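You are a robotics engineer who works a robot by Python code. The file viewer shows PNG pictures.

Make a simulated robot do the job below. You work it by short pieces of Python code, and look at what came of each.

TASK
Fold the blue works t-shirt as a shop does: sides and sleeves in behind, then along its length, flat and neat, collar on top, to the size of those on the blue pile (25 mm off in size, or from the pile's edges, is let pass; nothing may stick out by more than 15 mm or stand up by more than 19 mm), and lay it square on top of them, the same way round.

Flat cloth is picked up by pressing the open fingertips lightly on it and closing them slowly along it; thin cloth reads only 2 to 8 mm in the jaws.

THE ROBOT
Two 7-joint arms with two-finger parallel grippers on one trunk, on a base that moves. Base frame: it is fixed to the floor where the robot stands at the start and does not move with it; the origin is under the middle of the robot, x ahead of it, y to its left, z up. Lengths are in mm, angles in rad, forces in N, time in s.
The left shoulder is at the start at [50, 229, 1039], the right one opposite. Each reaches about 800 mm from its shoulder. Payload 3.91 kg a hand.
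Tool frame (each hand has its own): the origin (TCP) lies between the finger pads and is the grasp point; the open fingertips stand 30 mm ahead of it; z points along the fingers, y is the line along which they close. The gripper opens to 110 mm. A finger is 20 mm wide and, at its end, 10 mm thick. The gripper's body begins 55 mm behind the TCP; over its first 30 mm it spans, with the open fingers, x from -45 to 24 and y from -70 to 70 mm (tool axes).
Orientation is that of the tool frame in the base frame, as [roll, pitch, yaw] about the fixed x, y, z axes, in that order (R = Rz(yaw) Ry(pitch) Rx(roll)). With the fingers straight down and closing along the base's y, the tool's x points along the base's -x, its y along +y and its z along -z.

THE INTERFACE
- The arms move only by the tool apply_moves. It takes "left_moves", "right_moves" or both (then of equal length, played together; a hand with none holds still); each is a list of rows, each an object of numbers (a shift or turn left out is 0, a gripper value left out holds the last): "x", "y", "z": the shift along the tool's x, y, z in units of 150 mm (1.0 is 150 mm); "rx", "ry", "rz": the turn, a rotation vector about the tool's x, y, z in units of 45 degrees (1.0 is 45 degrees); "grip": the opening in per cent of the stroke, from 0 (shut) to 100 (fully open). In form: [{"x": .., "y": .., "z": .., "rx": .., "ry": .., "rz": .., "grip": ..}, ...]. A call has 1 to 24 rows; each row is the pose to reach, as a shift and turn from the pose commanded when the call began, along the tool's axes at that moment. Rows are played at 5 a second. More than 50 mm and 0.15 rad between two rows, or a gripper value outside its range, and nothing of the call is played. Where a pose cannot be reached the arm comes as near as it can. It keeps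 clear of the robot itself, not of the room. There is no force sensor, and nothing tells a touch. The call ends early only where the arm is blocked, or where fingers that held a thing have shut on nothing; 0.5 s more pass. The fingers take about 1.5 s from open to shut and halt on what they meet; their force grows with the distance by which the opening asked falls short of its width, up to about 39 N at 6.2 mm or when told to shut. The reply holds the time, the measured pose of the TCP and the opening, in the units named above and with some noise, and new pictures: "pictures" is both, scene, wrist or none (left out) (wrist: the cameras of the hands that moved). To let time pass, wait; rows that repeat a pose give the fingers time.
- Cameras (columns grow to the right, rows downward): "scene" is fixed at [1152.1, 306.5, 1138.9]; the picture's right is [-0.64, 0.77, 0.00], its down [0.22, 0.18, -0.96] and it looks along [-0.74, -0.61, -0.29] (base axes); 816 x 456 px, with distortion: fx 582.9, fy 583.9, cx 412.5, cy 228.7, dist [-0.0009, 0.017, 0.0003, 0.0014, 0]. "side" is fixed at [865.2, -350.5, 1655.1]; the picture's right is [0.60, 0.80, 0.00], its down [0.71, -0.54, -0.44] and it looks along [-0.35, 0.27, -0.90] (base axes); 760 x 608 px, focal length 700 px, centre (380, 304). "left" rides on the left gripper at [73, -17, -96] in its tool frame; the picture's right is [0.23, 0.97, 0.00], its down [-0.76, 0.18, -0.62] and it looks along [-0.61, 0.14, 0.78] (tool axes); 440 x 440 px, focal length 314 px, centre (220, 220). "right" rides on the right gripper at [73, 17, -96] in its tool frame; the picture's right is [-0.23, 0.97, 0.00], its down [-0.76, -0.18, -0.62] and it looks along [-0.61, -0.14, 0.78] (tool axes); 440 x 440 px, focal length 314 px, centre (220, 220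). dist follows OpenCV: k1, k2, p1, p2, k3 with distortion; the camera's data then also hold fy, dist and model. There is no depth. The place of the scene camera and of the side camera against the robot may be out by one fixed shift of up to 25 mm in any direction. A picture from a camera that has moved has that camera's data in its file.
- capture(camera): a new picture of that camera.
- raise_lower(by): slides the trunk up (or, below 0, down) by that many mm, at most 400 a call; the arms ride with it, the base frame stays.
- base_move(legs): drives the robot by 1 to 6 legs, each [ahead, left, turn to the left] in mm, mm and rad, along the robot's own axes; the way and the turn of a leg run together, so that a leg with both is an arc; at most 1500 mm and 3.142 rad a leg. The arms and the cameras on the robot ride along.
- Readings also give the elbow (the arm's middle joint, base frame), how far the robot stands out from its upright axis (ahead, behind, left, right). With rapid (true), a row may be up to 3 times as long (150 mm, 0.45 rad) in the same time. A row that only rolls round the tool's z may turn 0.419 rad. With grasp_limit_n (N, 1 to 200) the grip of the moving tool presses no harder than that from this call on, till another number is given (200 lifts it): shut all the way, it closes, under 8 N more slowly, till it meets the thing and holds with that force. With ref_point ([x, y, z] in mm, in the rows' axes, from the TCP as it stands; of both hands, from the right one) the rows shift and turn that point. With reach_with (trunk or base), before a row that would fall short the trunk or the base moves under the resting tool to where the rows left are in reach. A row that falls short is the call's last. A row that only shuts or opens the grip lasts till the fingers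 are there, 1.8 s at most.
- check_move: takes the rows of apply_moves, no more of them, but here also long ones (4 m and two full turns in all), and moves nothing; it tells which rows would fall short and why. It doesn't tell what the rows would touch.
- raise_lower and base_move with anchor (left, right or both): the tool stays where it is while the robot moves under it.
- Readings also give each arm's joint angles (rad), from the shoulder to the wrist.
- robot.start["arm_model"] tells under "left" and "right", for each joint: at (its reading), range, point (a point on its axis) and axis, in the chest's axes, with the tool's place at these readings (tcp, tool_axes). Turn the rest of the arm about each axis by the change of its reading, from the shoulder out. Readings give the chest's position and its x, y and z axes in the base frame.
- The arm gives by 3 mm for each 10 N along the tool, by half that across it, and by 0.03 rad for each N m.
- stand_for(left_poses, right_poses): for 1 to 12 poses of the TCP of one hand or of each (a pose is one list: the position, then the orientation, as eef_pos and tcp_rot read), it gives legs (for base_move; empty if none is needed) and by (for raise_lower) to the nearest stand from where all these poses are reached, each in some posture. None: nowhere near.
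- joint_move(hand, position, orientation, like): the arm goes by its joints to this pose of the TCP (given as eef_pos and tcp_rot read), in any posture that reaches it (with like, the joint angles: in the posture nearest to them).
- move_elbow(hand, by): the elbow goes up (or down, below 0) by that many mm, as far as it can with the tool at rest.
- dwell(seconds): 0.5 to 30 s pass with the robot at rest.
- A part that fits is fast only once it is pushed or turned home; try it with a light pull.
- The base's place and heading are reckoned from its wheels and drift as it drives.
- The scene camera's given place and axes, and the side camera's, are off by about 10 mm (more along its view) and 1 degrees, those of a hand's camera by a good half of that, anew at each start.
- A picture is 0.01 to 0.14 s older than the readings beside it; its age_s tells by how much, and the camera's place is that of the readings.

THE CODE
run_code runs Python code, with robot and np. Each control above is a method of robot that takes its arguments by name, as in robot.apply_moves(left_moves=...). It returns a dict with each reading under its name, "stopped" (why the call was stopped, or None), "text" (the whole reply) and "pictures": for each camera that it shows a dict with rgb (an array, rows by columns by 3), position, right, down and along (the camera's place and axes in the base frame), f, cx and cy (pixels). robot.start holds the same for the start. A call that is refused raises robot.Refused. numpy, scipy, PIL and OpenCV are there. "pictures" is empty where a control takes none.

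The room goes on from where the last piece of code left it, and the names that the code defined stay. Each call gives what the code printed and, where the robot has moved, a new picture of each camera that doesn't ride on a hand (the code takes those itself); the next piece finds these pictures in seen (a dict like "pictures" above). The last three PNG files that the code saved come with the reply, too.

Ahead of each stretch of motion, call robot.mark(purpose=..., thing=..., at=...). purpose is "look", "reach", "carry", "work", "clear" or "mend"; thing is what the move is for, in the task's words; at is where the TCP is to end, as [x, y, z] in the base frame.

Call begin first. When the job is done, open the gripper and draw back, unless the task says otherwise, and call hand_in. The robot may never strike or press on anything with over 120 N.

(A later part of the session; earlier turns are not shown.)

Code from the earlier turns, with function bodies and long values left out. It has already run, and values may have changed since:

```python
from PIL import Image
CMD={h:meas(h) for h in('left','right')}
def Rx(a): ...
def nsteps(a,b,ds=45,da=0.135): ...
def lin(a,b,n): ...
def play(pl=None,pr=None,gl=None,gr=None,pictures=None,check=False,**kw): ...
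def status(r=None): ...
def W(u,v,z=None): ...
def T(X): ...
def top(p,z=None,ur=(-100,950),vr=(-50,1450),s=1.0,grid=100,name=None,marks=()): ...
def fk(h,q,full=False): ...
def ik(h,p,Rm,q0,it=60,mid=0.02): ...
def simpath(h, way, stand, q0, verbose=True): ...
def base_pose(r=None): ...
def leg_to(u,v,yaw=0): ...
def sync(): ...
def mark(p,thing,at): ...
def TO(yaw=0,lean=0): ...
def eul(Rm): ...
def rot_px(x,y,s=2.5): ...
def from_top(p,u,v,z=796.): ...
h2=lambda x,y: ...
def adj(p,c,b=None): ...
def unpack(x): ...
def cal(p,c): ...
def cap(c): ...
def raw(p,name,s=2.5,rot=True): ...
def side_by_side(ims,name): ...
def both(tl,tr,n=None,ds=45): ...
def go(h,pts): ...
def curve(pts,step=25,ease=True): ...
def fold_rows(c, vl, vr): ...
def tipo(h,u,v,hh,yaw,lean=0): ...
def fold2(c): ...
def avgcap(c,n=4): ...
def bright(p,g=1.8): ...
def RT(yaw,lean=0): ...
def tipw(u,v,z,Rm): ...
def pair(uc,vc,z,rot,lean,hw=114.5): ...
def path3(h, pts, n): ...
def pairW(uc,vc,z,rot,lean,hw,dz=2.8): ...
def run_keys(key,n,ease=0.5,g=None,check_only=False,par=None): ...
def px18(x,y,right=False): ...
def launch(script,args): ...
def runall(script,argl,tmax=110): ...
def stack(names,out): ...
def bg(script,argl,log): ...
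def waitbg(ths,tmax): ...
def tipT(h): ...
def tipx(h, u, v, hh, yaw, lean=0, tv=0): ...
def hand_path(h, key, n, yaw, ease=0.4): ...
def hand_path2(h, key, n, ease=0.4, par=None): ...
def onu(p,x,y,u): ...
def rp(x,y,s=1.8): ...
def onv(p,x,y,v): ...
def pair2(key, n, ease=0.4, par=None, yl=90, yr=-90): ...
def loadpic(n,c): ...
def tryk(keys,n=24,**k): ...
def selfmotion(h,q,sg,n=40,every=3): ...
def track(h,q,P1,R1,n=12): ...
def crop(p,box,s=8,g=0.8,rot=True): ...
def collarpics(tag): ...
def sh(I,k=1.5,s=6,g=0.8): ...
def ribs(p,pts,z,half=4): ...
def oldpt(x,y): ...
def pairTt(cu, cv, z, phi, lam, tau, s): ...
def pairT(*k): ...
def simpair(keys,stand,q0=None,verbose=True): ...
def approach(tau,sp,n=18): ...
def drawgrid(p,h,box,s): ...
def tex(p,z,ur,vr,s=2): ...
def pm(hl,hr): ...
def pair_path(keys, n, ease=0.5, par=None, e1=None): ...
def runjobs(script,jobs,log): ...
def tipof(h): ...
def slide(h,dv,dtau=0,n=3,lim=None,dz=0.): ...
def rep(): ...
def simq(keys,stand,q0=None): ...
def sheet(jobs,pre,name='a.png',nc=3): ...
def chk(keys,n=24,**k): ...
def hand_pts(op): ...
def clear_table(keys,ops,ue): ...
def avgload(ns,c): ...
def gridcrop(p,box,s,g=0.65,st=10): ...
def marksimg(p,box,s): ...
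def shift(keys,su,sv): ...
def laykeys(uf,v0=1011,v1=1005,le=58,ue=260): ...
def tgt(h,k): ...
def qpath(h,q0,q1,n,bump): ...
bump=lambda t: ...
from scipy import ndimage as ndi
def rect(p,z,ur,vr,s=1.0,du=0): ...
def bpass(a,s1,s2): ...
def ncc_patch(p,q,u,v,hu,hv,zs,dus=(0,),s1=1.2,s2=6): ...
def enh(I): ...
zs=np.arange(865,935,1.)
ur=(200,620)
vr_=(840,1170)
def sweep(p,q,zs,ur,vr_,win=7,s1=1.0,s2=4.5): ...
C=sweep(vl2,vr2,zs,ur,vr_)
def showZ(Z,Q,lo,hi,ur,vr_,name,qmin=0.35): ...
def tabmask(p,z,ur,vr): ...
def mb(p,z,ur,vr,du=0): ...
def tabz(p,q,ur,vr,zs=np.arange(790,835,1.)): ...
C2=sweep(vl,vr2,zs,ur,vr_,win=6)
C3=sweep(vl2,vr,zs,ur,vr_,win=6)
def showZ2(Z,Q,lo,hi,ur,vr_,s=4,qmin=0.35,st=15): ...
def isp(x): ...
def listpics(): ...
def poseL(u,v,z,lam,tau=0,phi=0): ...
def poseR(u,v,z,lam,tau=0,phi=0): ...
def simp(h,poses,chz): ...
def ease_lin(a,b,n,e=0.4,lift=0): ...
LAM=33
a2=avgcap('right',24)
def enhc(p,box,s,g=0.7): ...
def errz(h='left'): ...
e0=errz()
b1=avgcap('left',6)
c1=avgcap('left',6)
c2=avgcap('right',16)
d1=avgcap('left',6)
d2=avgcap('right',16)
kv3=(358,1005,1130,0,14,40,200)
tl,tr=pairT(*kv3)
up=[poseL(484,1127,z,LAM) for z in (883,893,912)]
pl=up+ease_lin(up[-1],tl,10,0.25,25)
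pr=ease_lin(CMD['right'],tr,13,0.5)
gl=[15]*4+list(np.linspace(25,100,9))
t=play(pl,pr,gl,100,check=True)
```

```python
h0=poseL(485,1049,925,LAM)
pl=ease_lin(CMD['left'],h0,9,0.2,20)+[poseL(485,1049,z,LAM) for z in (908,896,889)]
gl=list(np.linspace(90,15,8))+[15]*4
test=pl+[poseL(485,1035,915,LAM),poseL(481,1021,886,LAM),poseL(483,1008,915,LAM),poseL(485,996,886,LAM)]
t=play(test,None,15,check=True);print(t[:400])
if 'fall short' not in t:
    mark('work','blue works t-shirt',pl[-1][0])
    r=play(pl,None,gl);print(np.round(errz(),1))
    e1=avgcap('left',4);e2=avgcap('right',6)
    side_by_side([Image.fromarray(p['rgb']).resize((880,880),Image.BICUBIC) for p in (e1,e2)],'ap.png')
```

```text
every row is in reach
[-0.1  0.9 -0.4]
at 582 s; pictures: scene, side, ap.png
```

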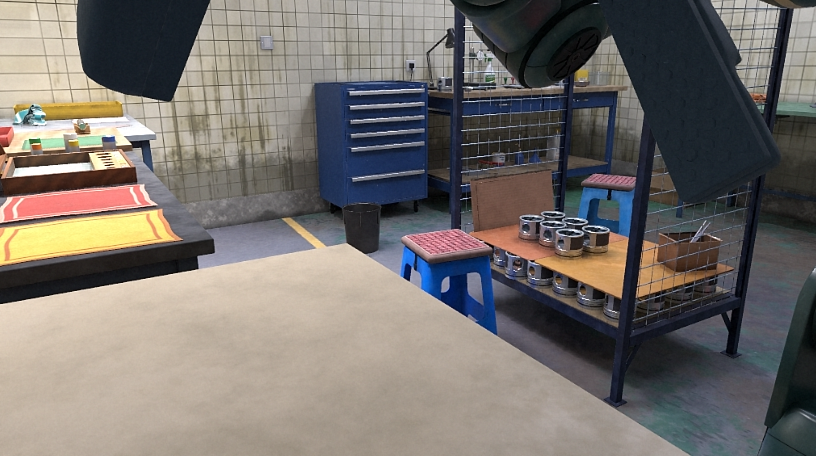

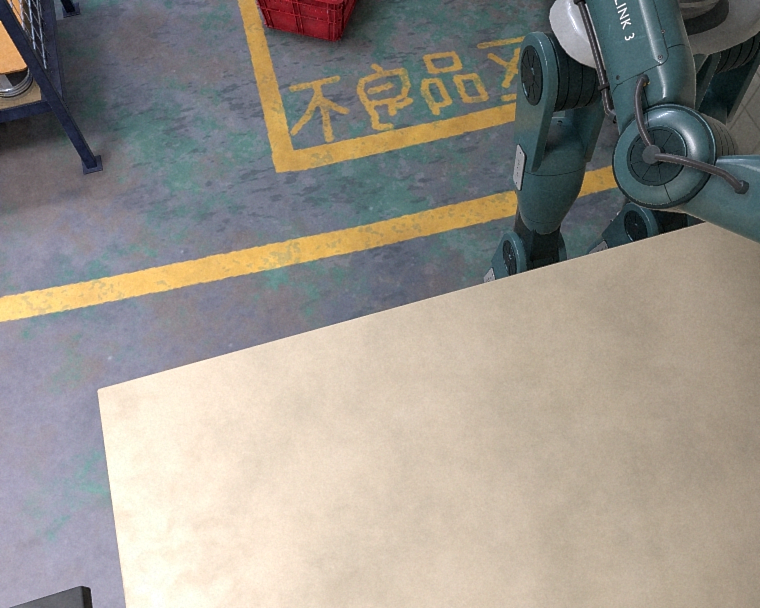

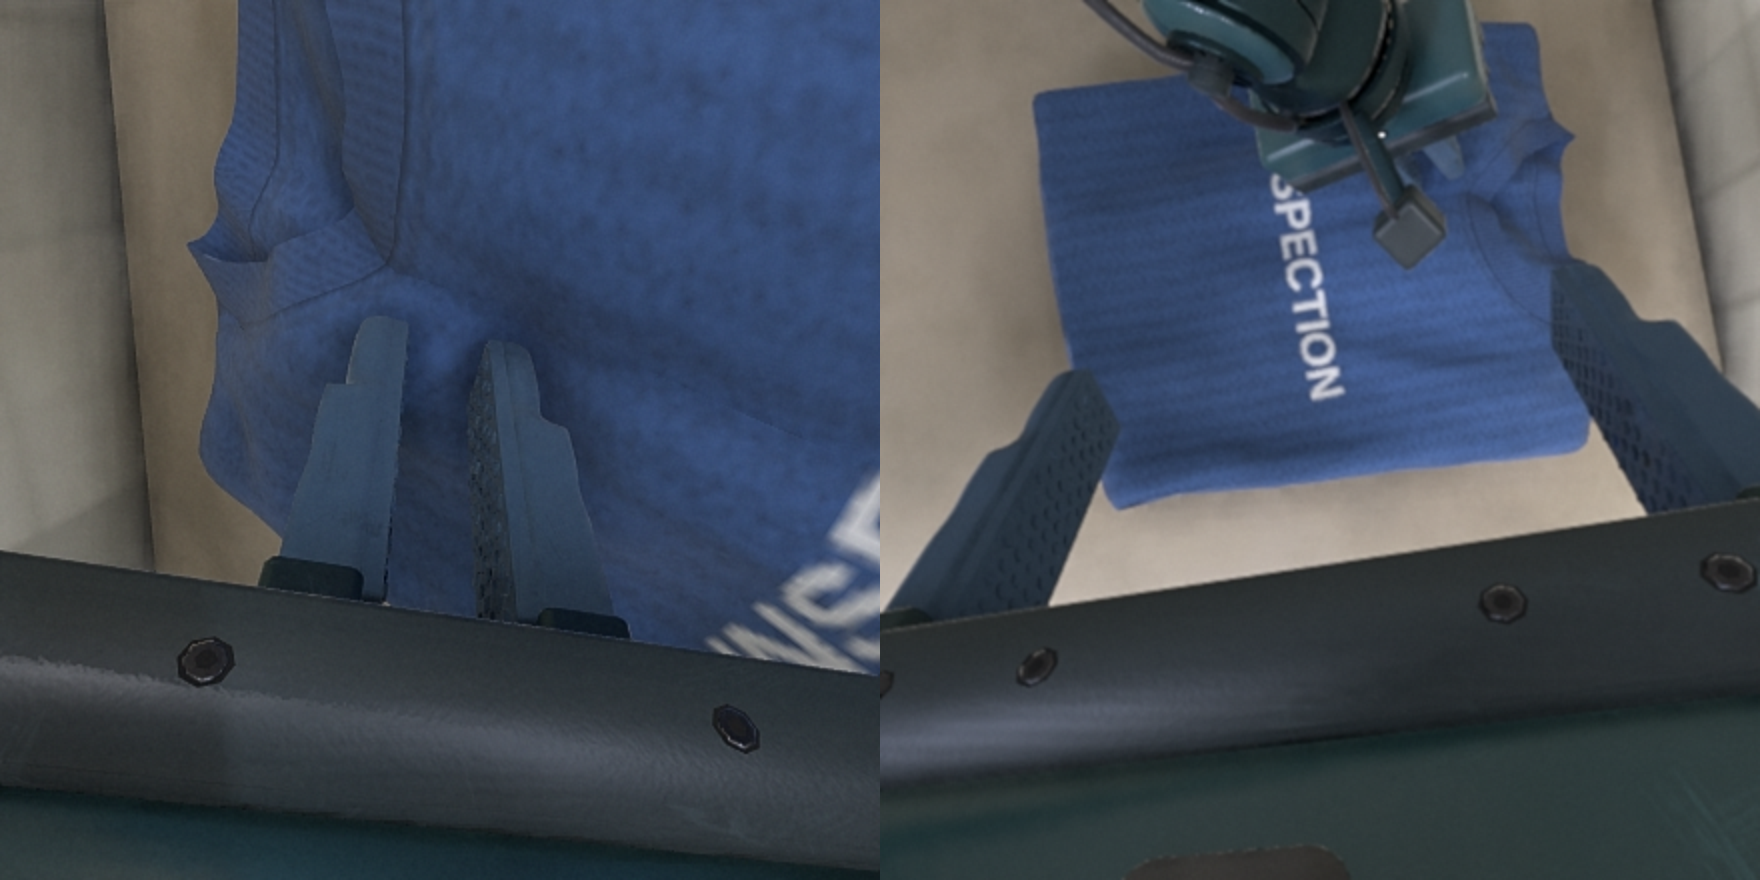

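```python
pl=[poseL(485,1049,883,LAM),poseL(485,1048,893,LAM),poseL(484,1043,908,LAM),poseL(483,1033,915,LAM),poseL(481,1023,909,LAM),poseL(481,1020,895,LAM),poseL(481,1020,883,LAM)]
r=play(pl,None,15);print(np.round(errz(),1))
e1=avgcap('left',4);e2=avgcap('right',6)
side_by_side([Image.fromarray(p['rgb']).resize((880,880),Image.BICUBIC) for p in (e1,e2)],'ap.png')
```

```text
[-0.1  0.5 -0.2]
at 584 s; pictures: scene, side, ap.png
```

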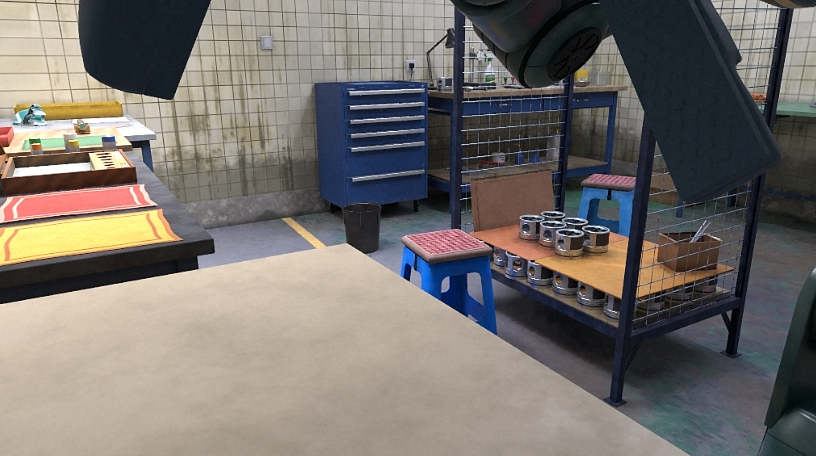

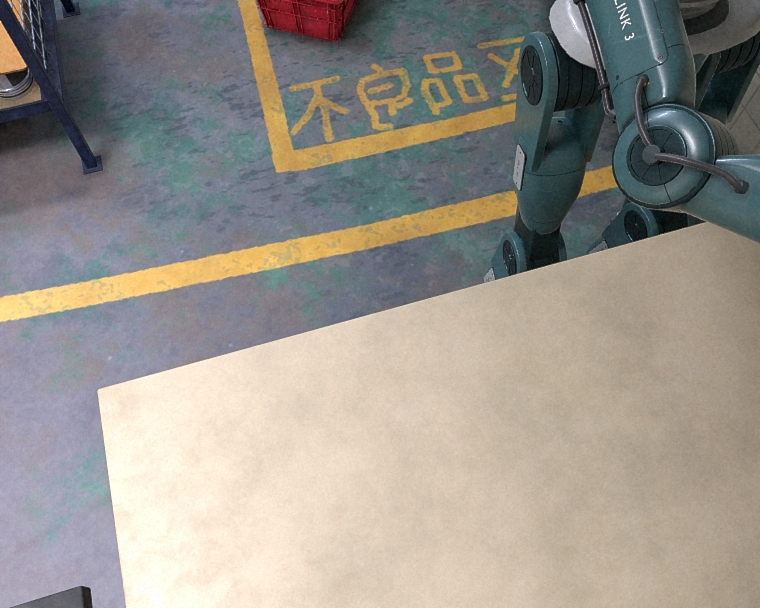

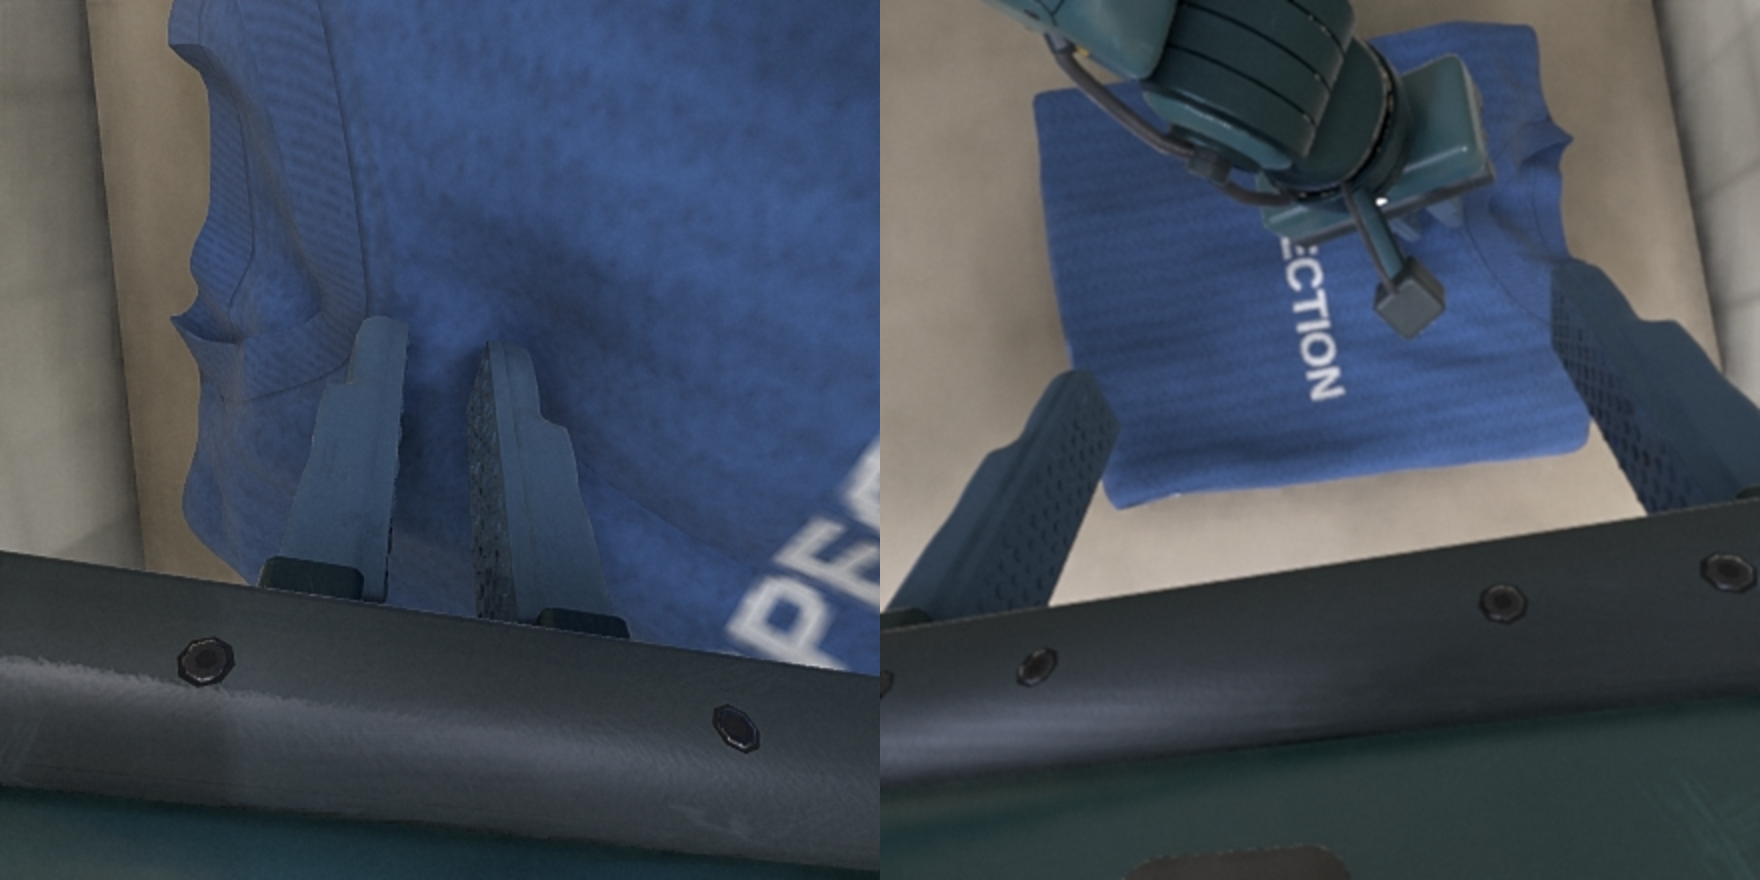

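```python
pl=[poseL(481,1020,879,LAM),poseL(481,1020,891,LAM),poseL(482,1015,907,LAM),poseL(483,1006,914,LAM),poseL(485,997,908,LAM),poseL(485,994,893,LAM),poseL(485,994,879,LAM)]
r=play(pl,None,15);print(np.round(errz(),1))
up=[poseL(485,994,z,LAM) for z in (887,900,920)]
pl=up+ease_lin(up[-1],tl,9,0.25,20);gl=[15]*4+list(np.linspace(25,100,8))
t=play(pl,None,gl,check=True);print(t[:300])
if 'fall short' not in t:
    mark('clear','blue works t-shirt',tl[0])
    r=play(pl,None,gl);status()
    vl5=avgcap('left',24);vr5=avgcap('right',24)
    C6=sweep(vl5,vr5,zs,ur,vr_,win=6);Z6=zs[C6.argmax(0)];Q6=C6.max(0)
    side_by_side([showZ(Z6,Q6,875,925,ur,vr_,None),top(vl5,898,ur,vr_,2.0,50),top(vr5,898,ur,vr_,2.0,50)],'z.png')
    side_by_side([Image.fromarray(p['rgb']).resize((880,880),Image.BICUBIC) for p in (vl5,vr5)],'insp_raw.png')
```

```text
[0.1 0.3 2.6]
every row is in reach
left [1118.1  475.8 1154.6] err [ 0.4  0.9 -0.7] ang 0.001 grip 110.0 q [1.656, 0.838, -1.649, 1.126, -0.867, 1.208, -1.487] elb [873.9, 766.0, 1292.0]
right [1037.   251.3 1149.7] err [ 0.9  0.5 -0.3] ang 0.004 grip 109.6 q [1.171, 0.131, -0.712, 1.15, -1.918, 1.426, -0.948] elb [695.0, 83.0, 1168.1]
t 588.8 base [462.0, 443.2, -0.353] chest [464.7, 442.4, 1274.6]
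at 589 s; pictures: scene, side, z.png, insp_raw.png
```

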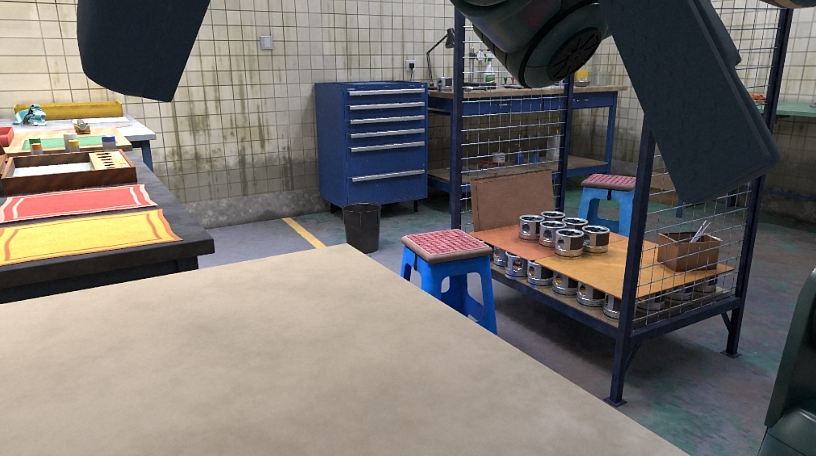

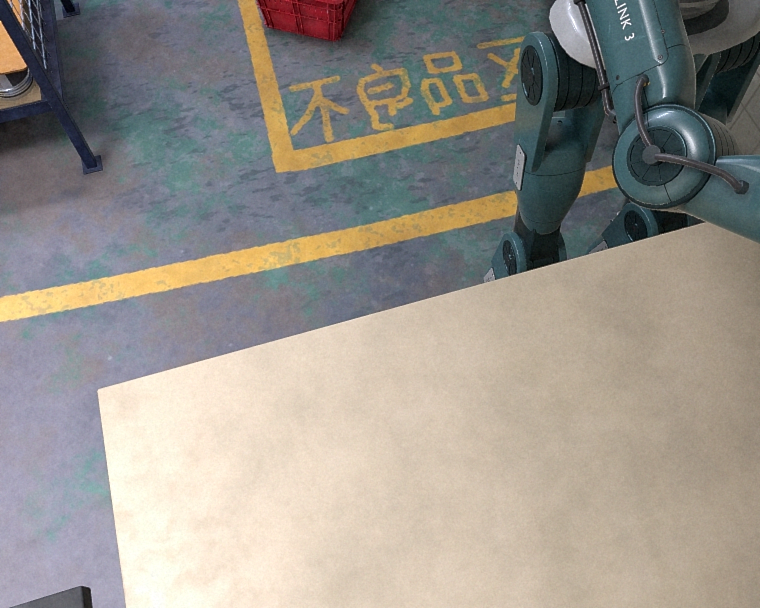

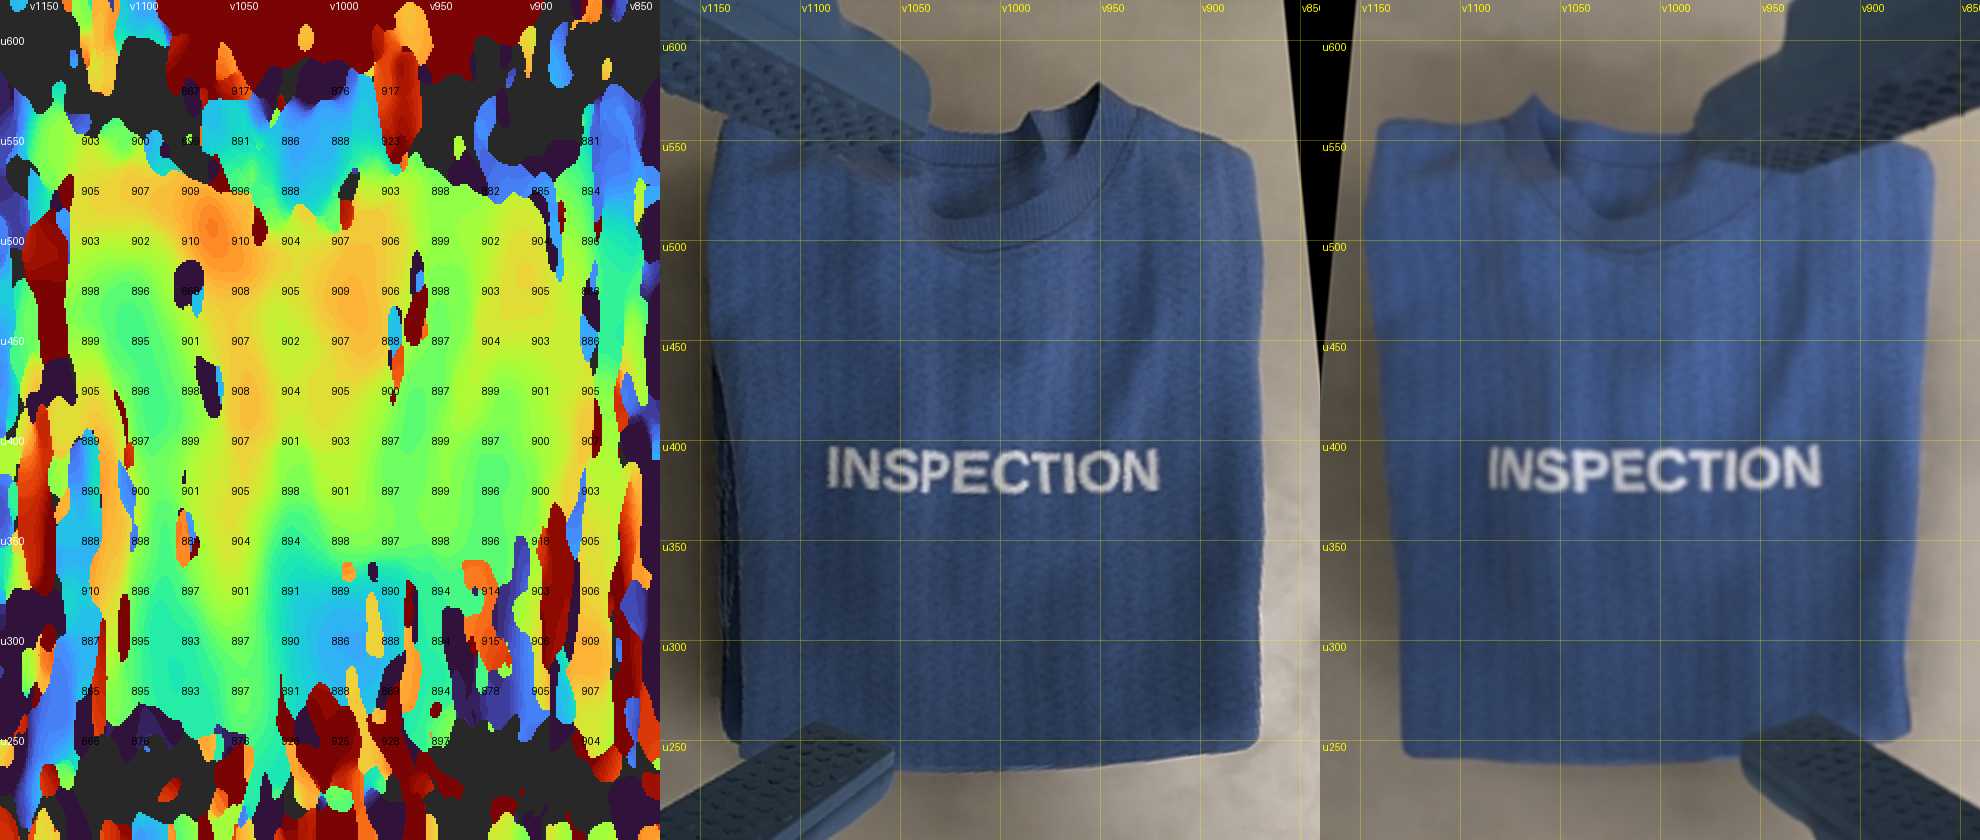

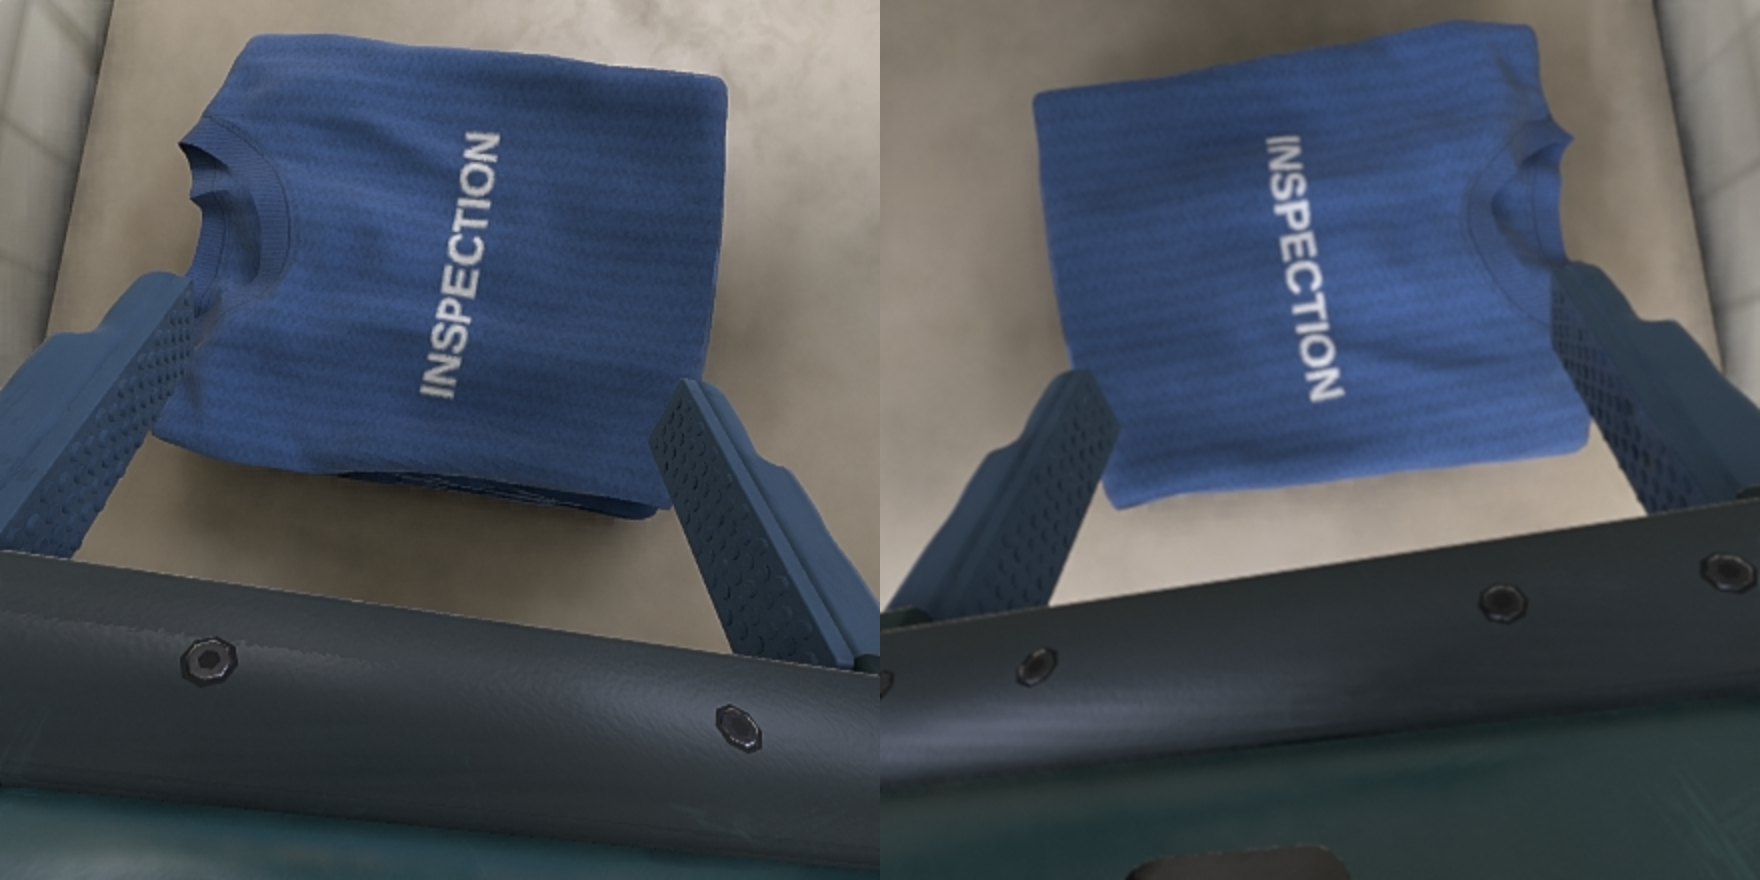

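```python
m=(Q6>0.6);U=np.arange(ur[1],ur[0],-1)[:,None]+0*Z6;V=np.arange(vr_[1],vr_[0],-1)[None,:]+0*Z6
m&=(U>265)&(U<535)&(V>875)&(V<1130)
Zm=ndi.median_filter(Z6,13);m&=(abs(Zm-Z6)<2)&(Zm>882)&(Zm<916)
Zc=(Zm-(U-400)*0.018)[m];print('top above median: p99 %.1f max %.1f'%((np.percentile(Zc,99)-np.median(Zc))*1.05,(Zc.max()-np.median(Zc))*1.05))
I=np.array(top(vl5,898,(200,620),(840,1170),1.0,0)).astype(int);bl=(I[...,2]>I[...,0]+30)&(I[...,2]>70)
for u in (280,330,380,430,480,520):
    j=np.where(bl[620-u])[0];print(u,'width %.0f'%((j.max()-j.min())*1.05))
s0=loadpic(0,'scene')['rgb'];s1=cap('scene')['rgb']
side_by_side([Image.fromarray(s0),Image.fromarray(s1)],'room.png')
side_by_side([Image.fromarray(loadpic(0,'side')['rgb']),Image.fromarray(cap('side')['rgb'])],'room2.png')
```

```text
top above median: p99 14.5 max 18.8
280 width 270
330 width 268
380 width 272
430 width 278
480 width 289
520 width 285
at 589 s; pictures: room.png, room2.png
```

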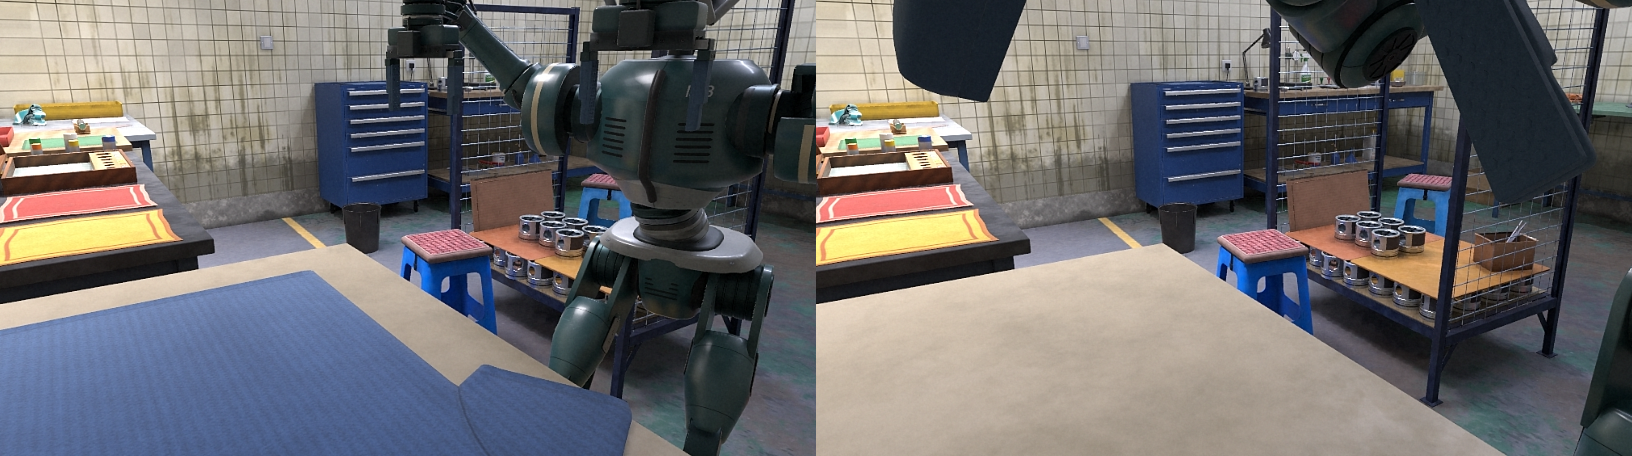

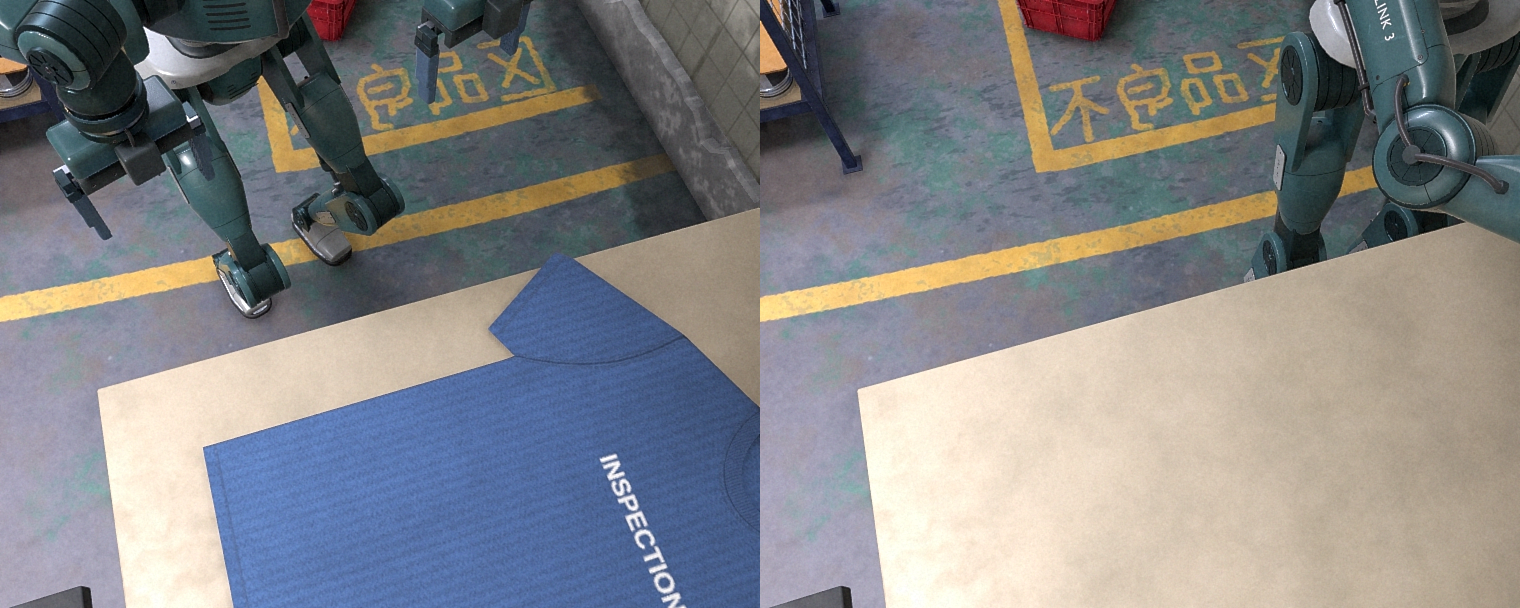

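```python
H=(Zm-(U-400)*0.018-np.median(Zc))*1.05
lab,nl=ndi.label(m&(H>11.5))
Za=zs[C.argmax(0)];Zb=zs[C2.argmax(0)];Zd=zs[C3.argmax(0)]
for i in range(1,nl+1):
    k=lab==i
    if k.sum()<8: continue
    uu,vv=U[k].mean(),V[k].mean()
    print('u%.0f v%.0f n%d H%.1f  z now %.0f q%.2f | first pair %.0f q%.2f | wide window'%(uu,vv,k.sum(),H[k].max(),np.median(Z6[k]),Q6[k].mean(),np.median(Za[k]),C.max(0)[k].mean()),
      ncc_patch(vl5,vr5,int(uu),int(vv),22,14,np.arange(880,925,1.),(-1,0,1),1.0,4.5), 'oblique pair',ncc_patch(vr5,d2,int(uu),int(vv),22,12,np.arange(865,915,1.),(-4,-2,0,2,4),1.2,5) if uu>340 else '')
```

```text
u501 v1063 n155 H11.8  z now 912 q0.85 | first pair 913 q0.69 | wide window (0.8128954172134399, np.float64(911.0), -1) oblique pair (0.5700859427452087, np.float64(896.0), 4)
u456 v958 n12 H14.6  z now 914 q0.79 | first pair 899 q0.81 | wide window (0.6929724812507629, np.float64(898.0), 1) oblique pair (0.8369191288948059, np.float64(876.0), 4)
u348 v1079 n85 H14.6  z now 912 q0.77 | first pair 913 q0.71 | wide window (0.5855244398117065, np.float64(913.0), 1) oblique pair (0.3498888611793518, np.float64(875.0), 2)
u316 v929 n466 H18.8  z now 914 q0.72 | first pair 896 q0.86 | wide window (0.6997957825660706, np.float64(896.0), 1) oblique pair 
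u290 v879 n171 H12.6  z now 909 q0.75 | first pair 909 q0.74 | wide window (0.7300785183906555, np.float64(908.0), 1) oblique pair 
u280 v965 n227 H15.0  z now 910 q0.74 | first pair 892 q0.78 | wide window (0.5888810753822327, np.float64(910.0), -1) oblique pair
at 589 s; pictures: none, as the robot has not moved
```

Request:
hand_in()

```text
Handed in.
```

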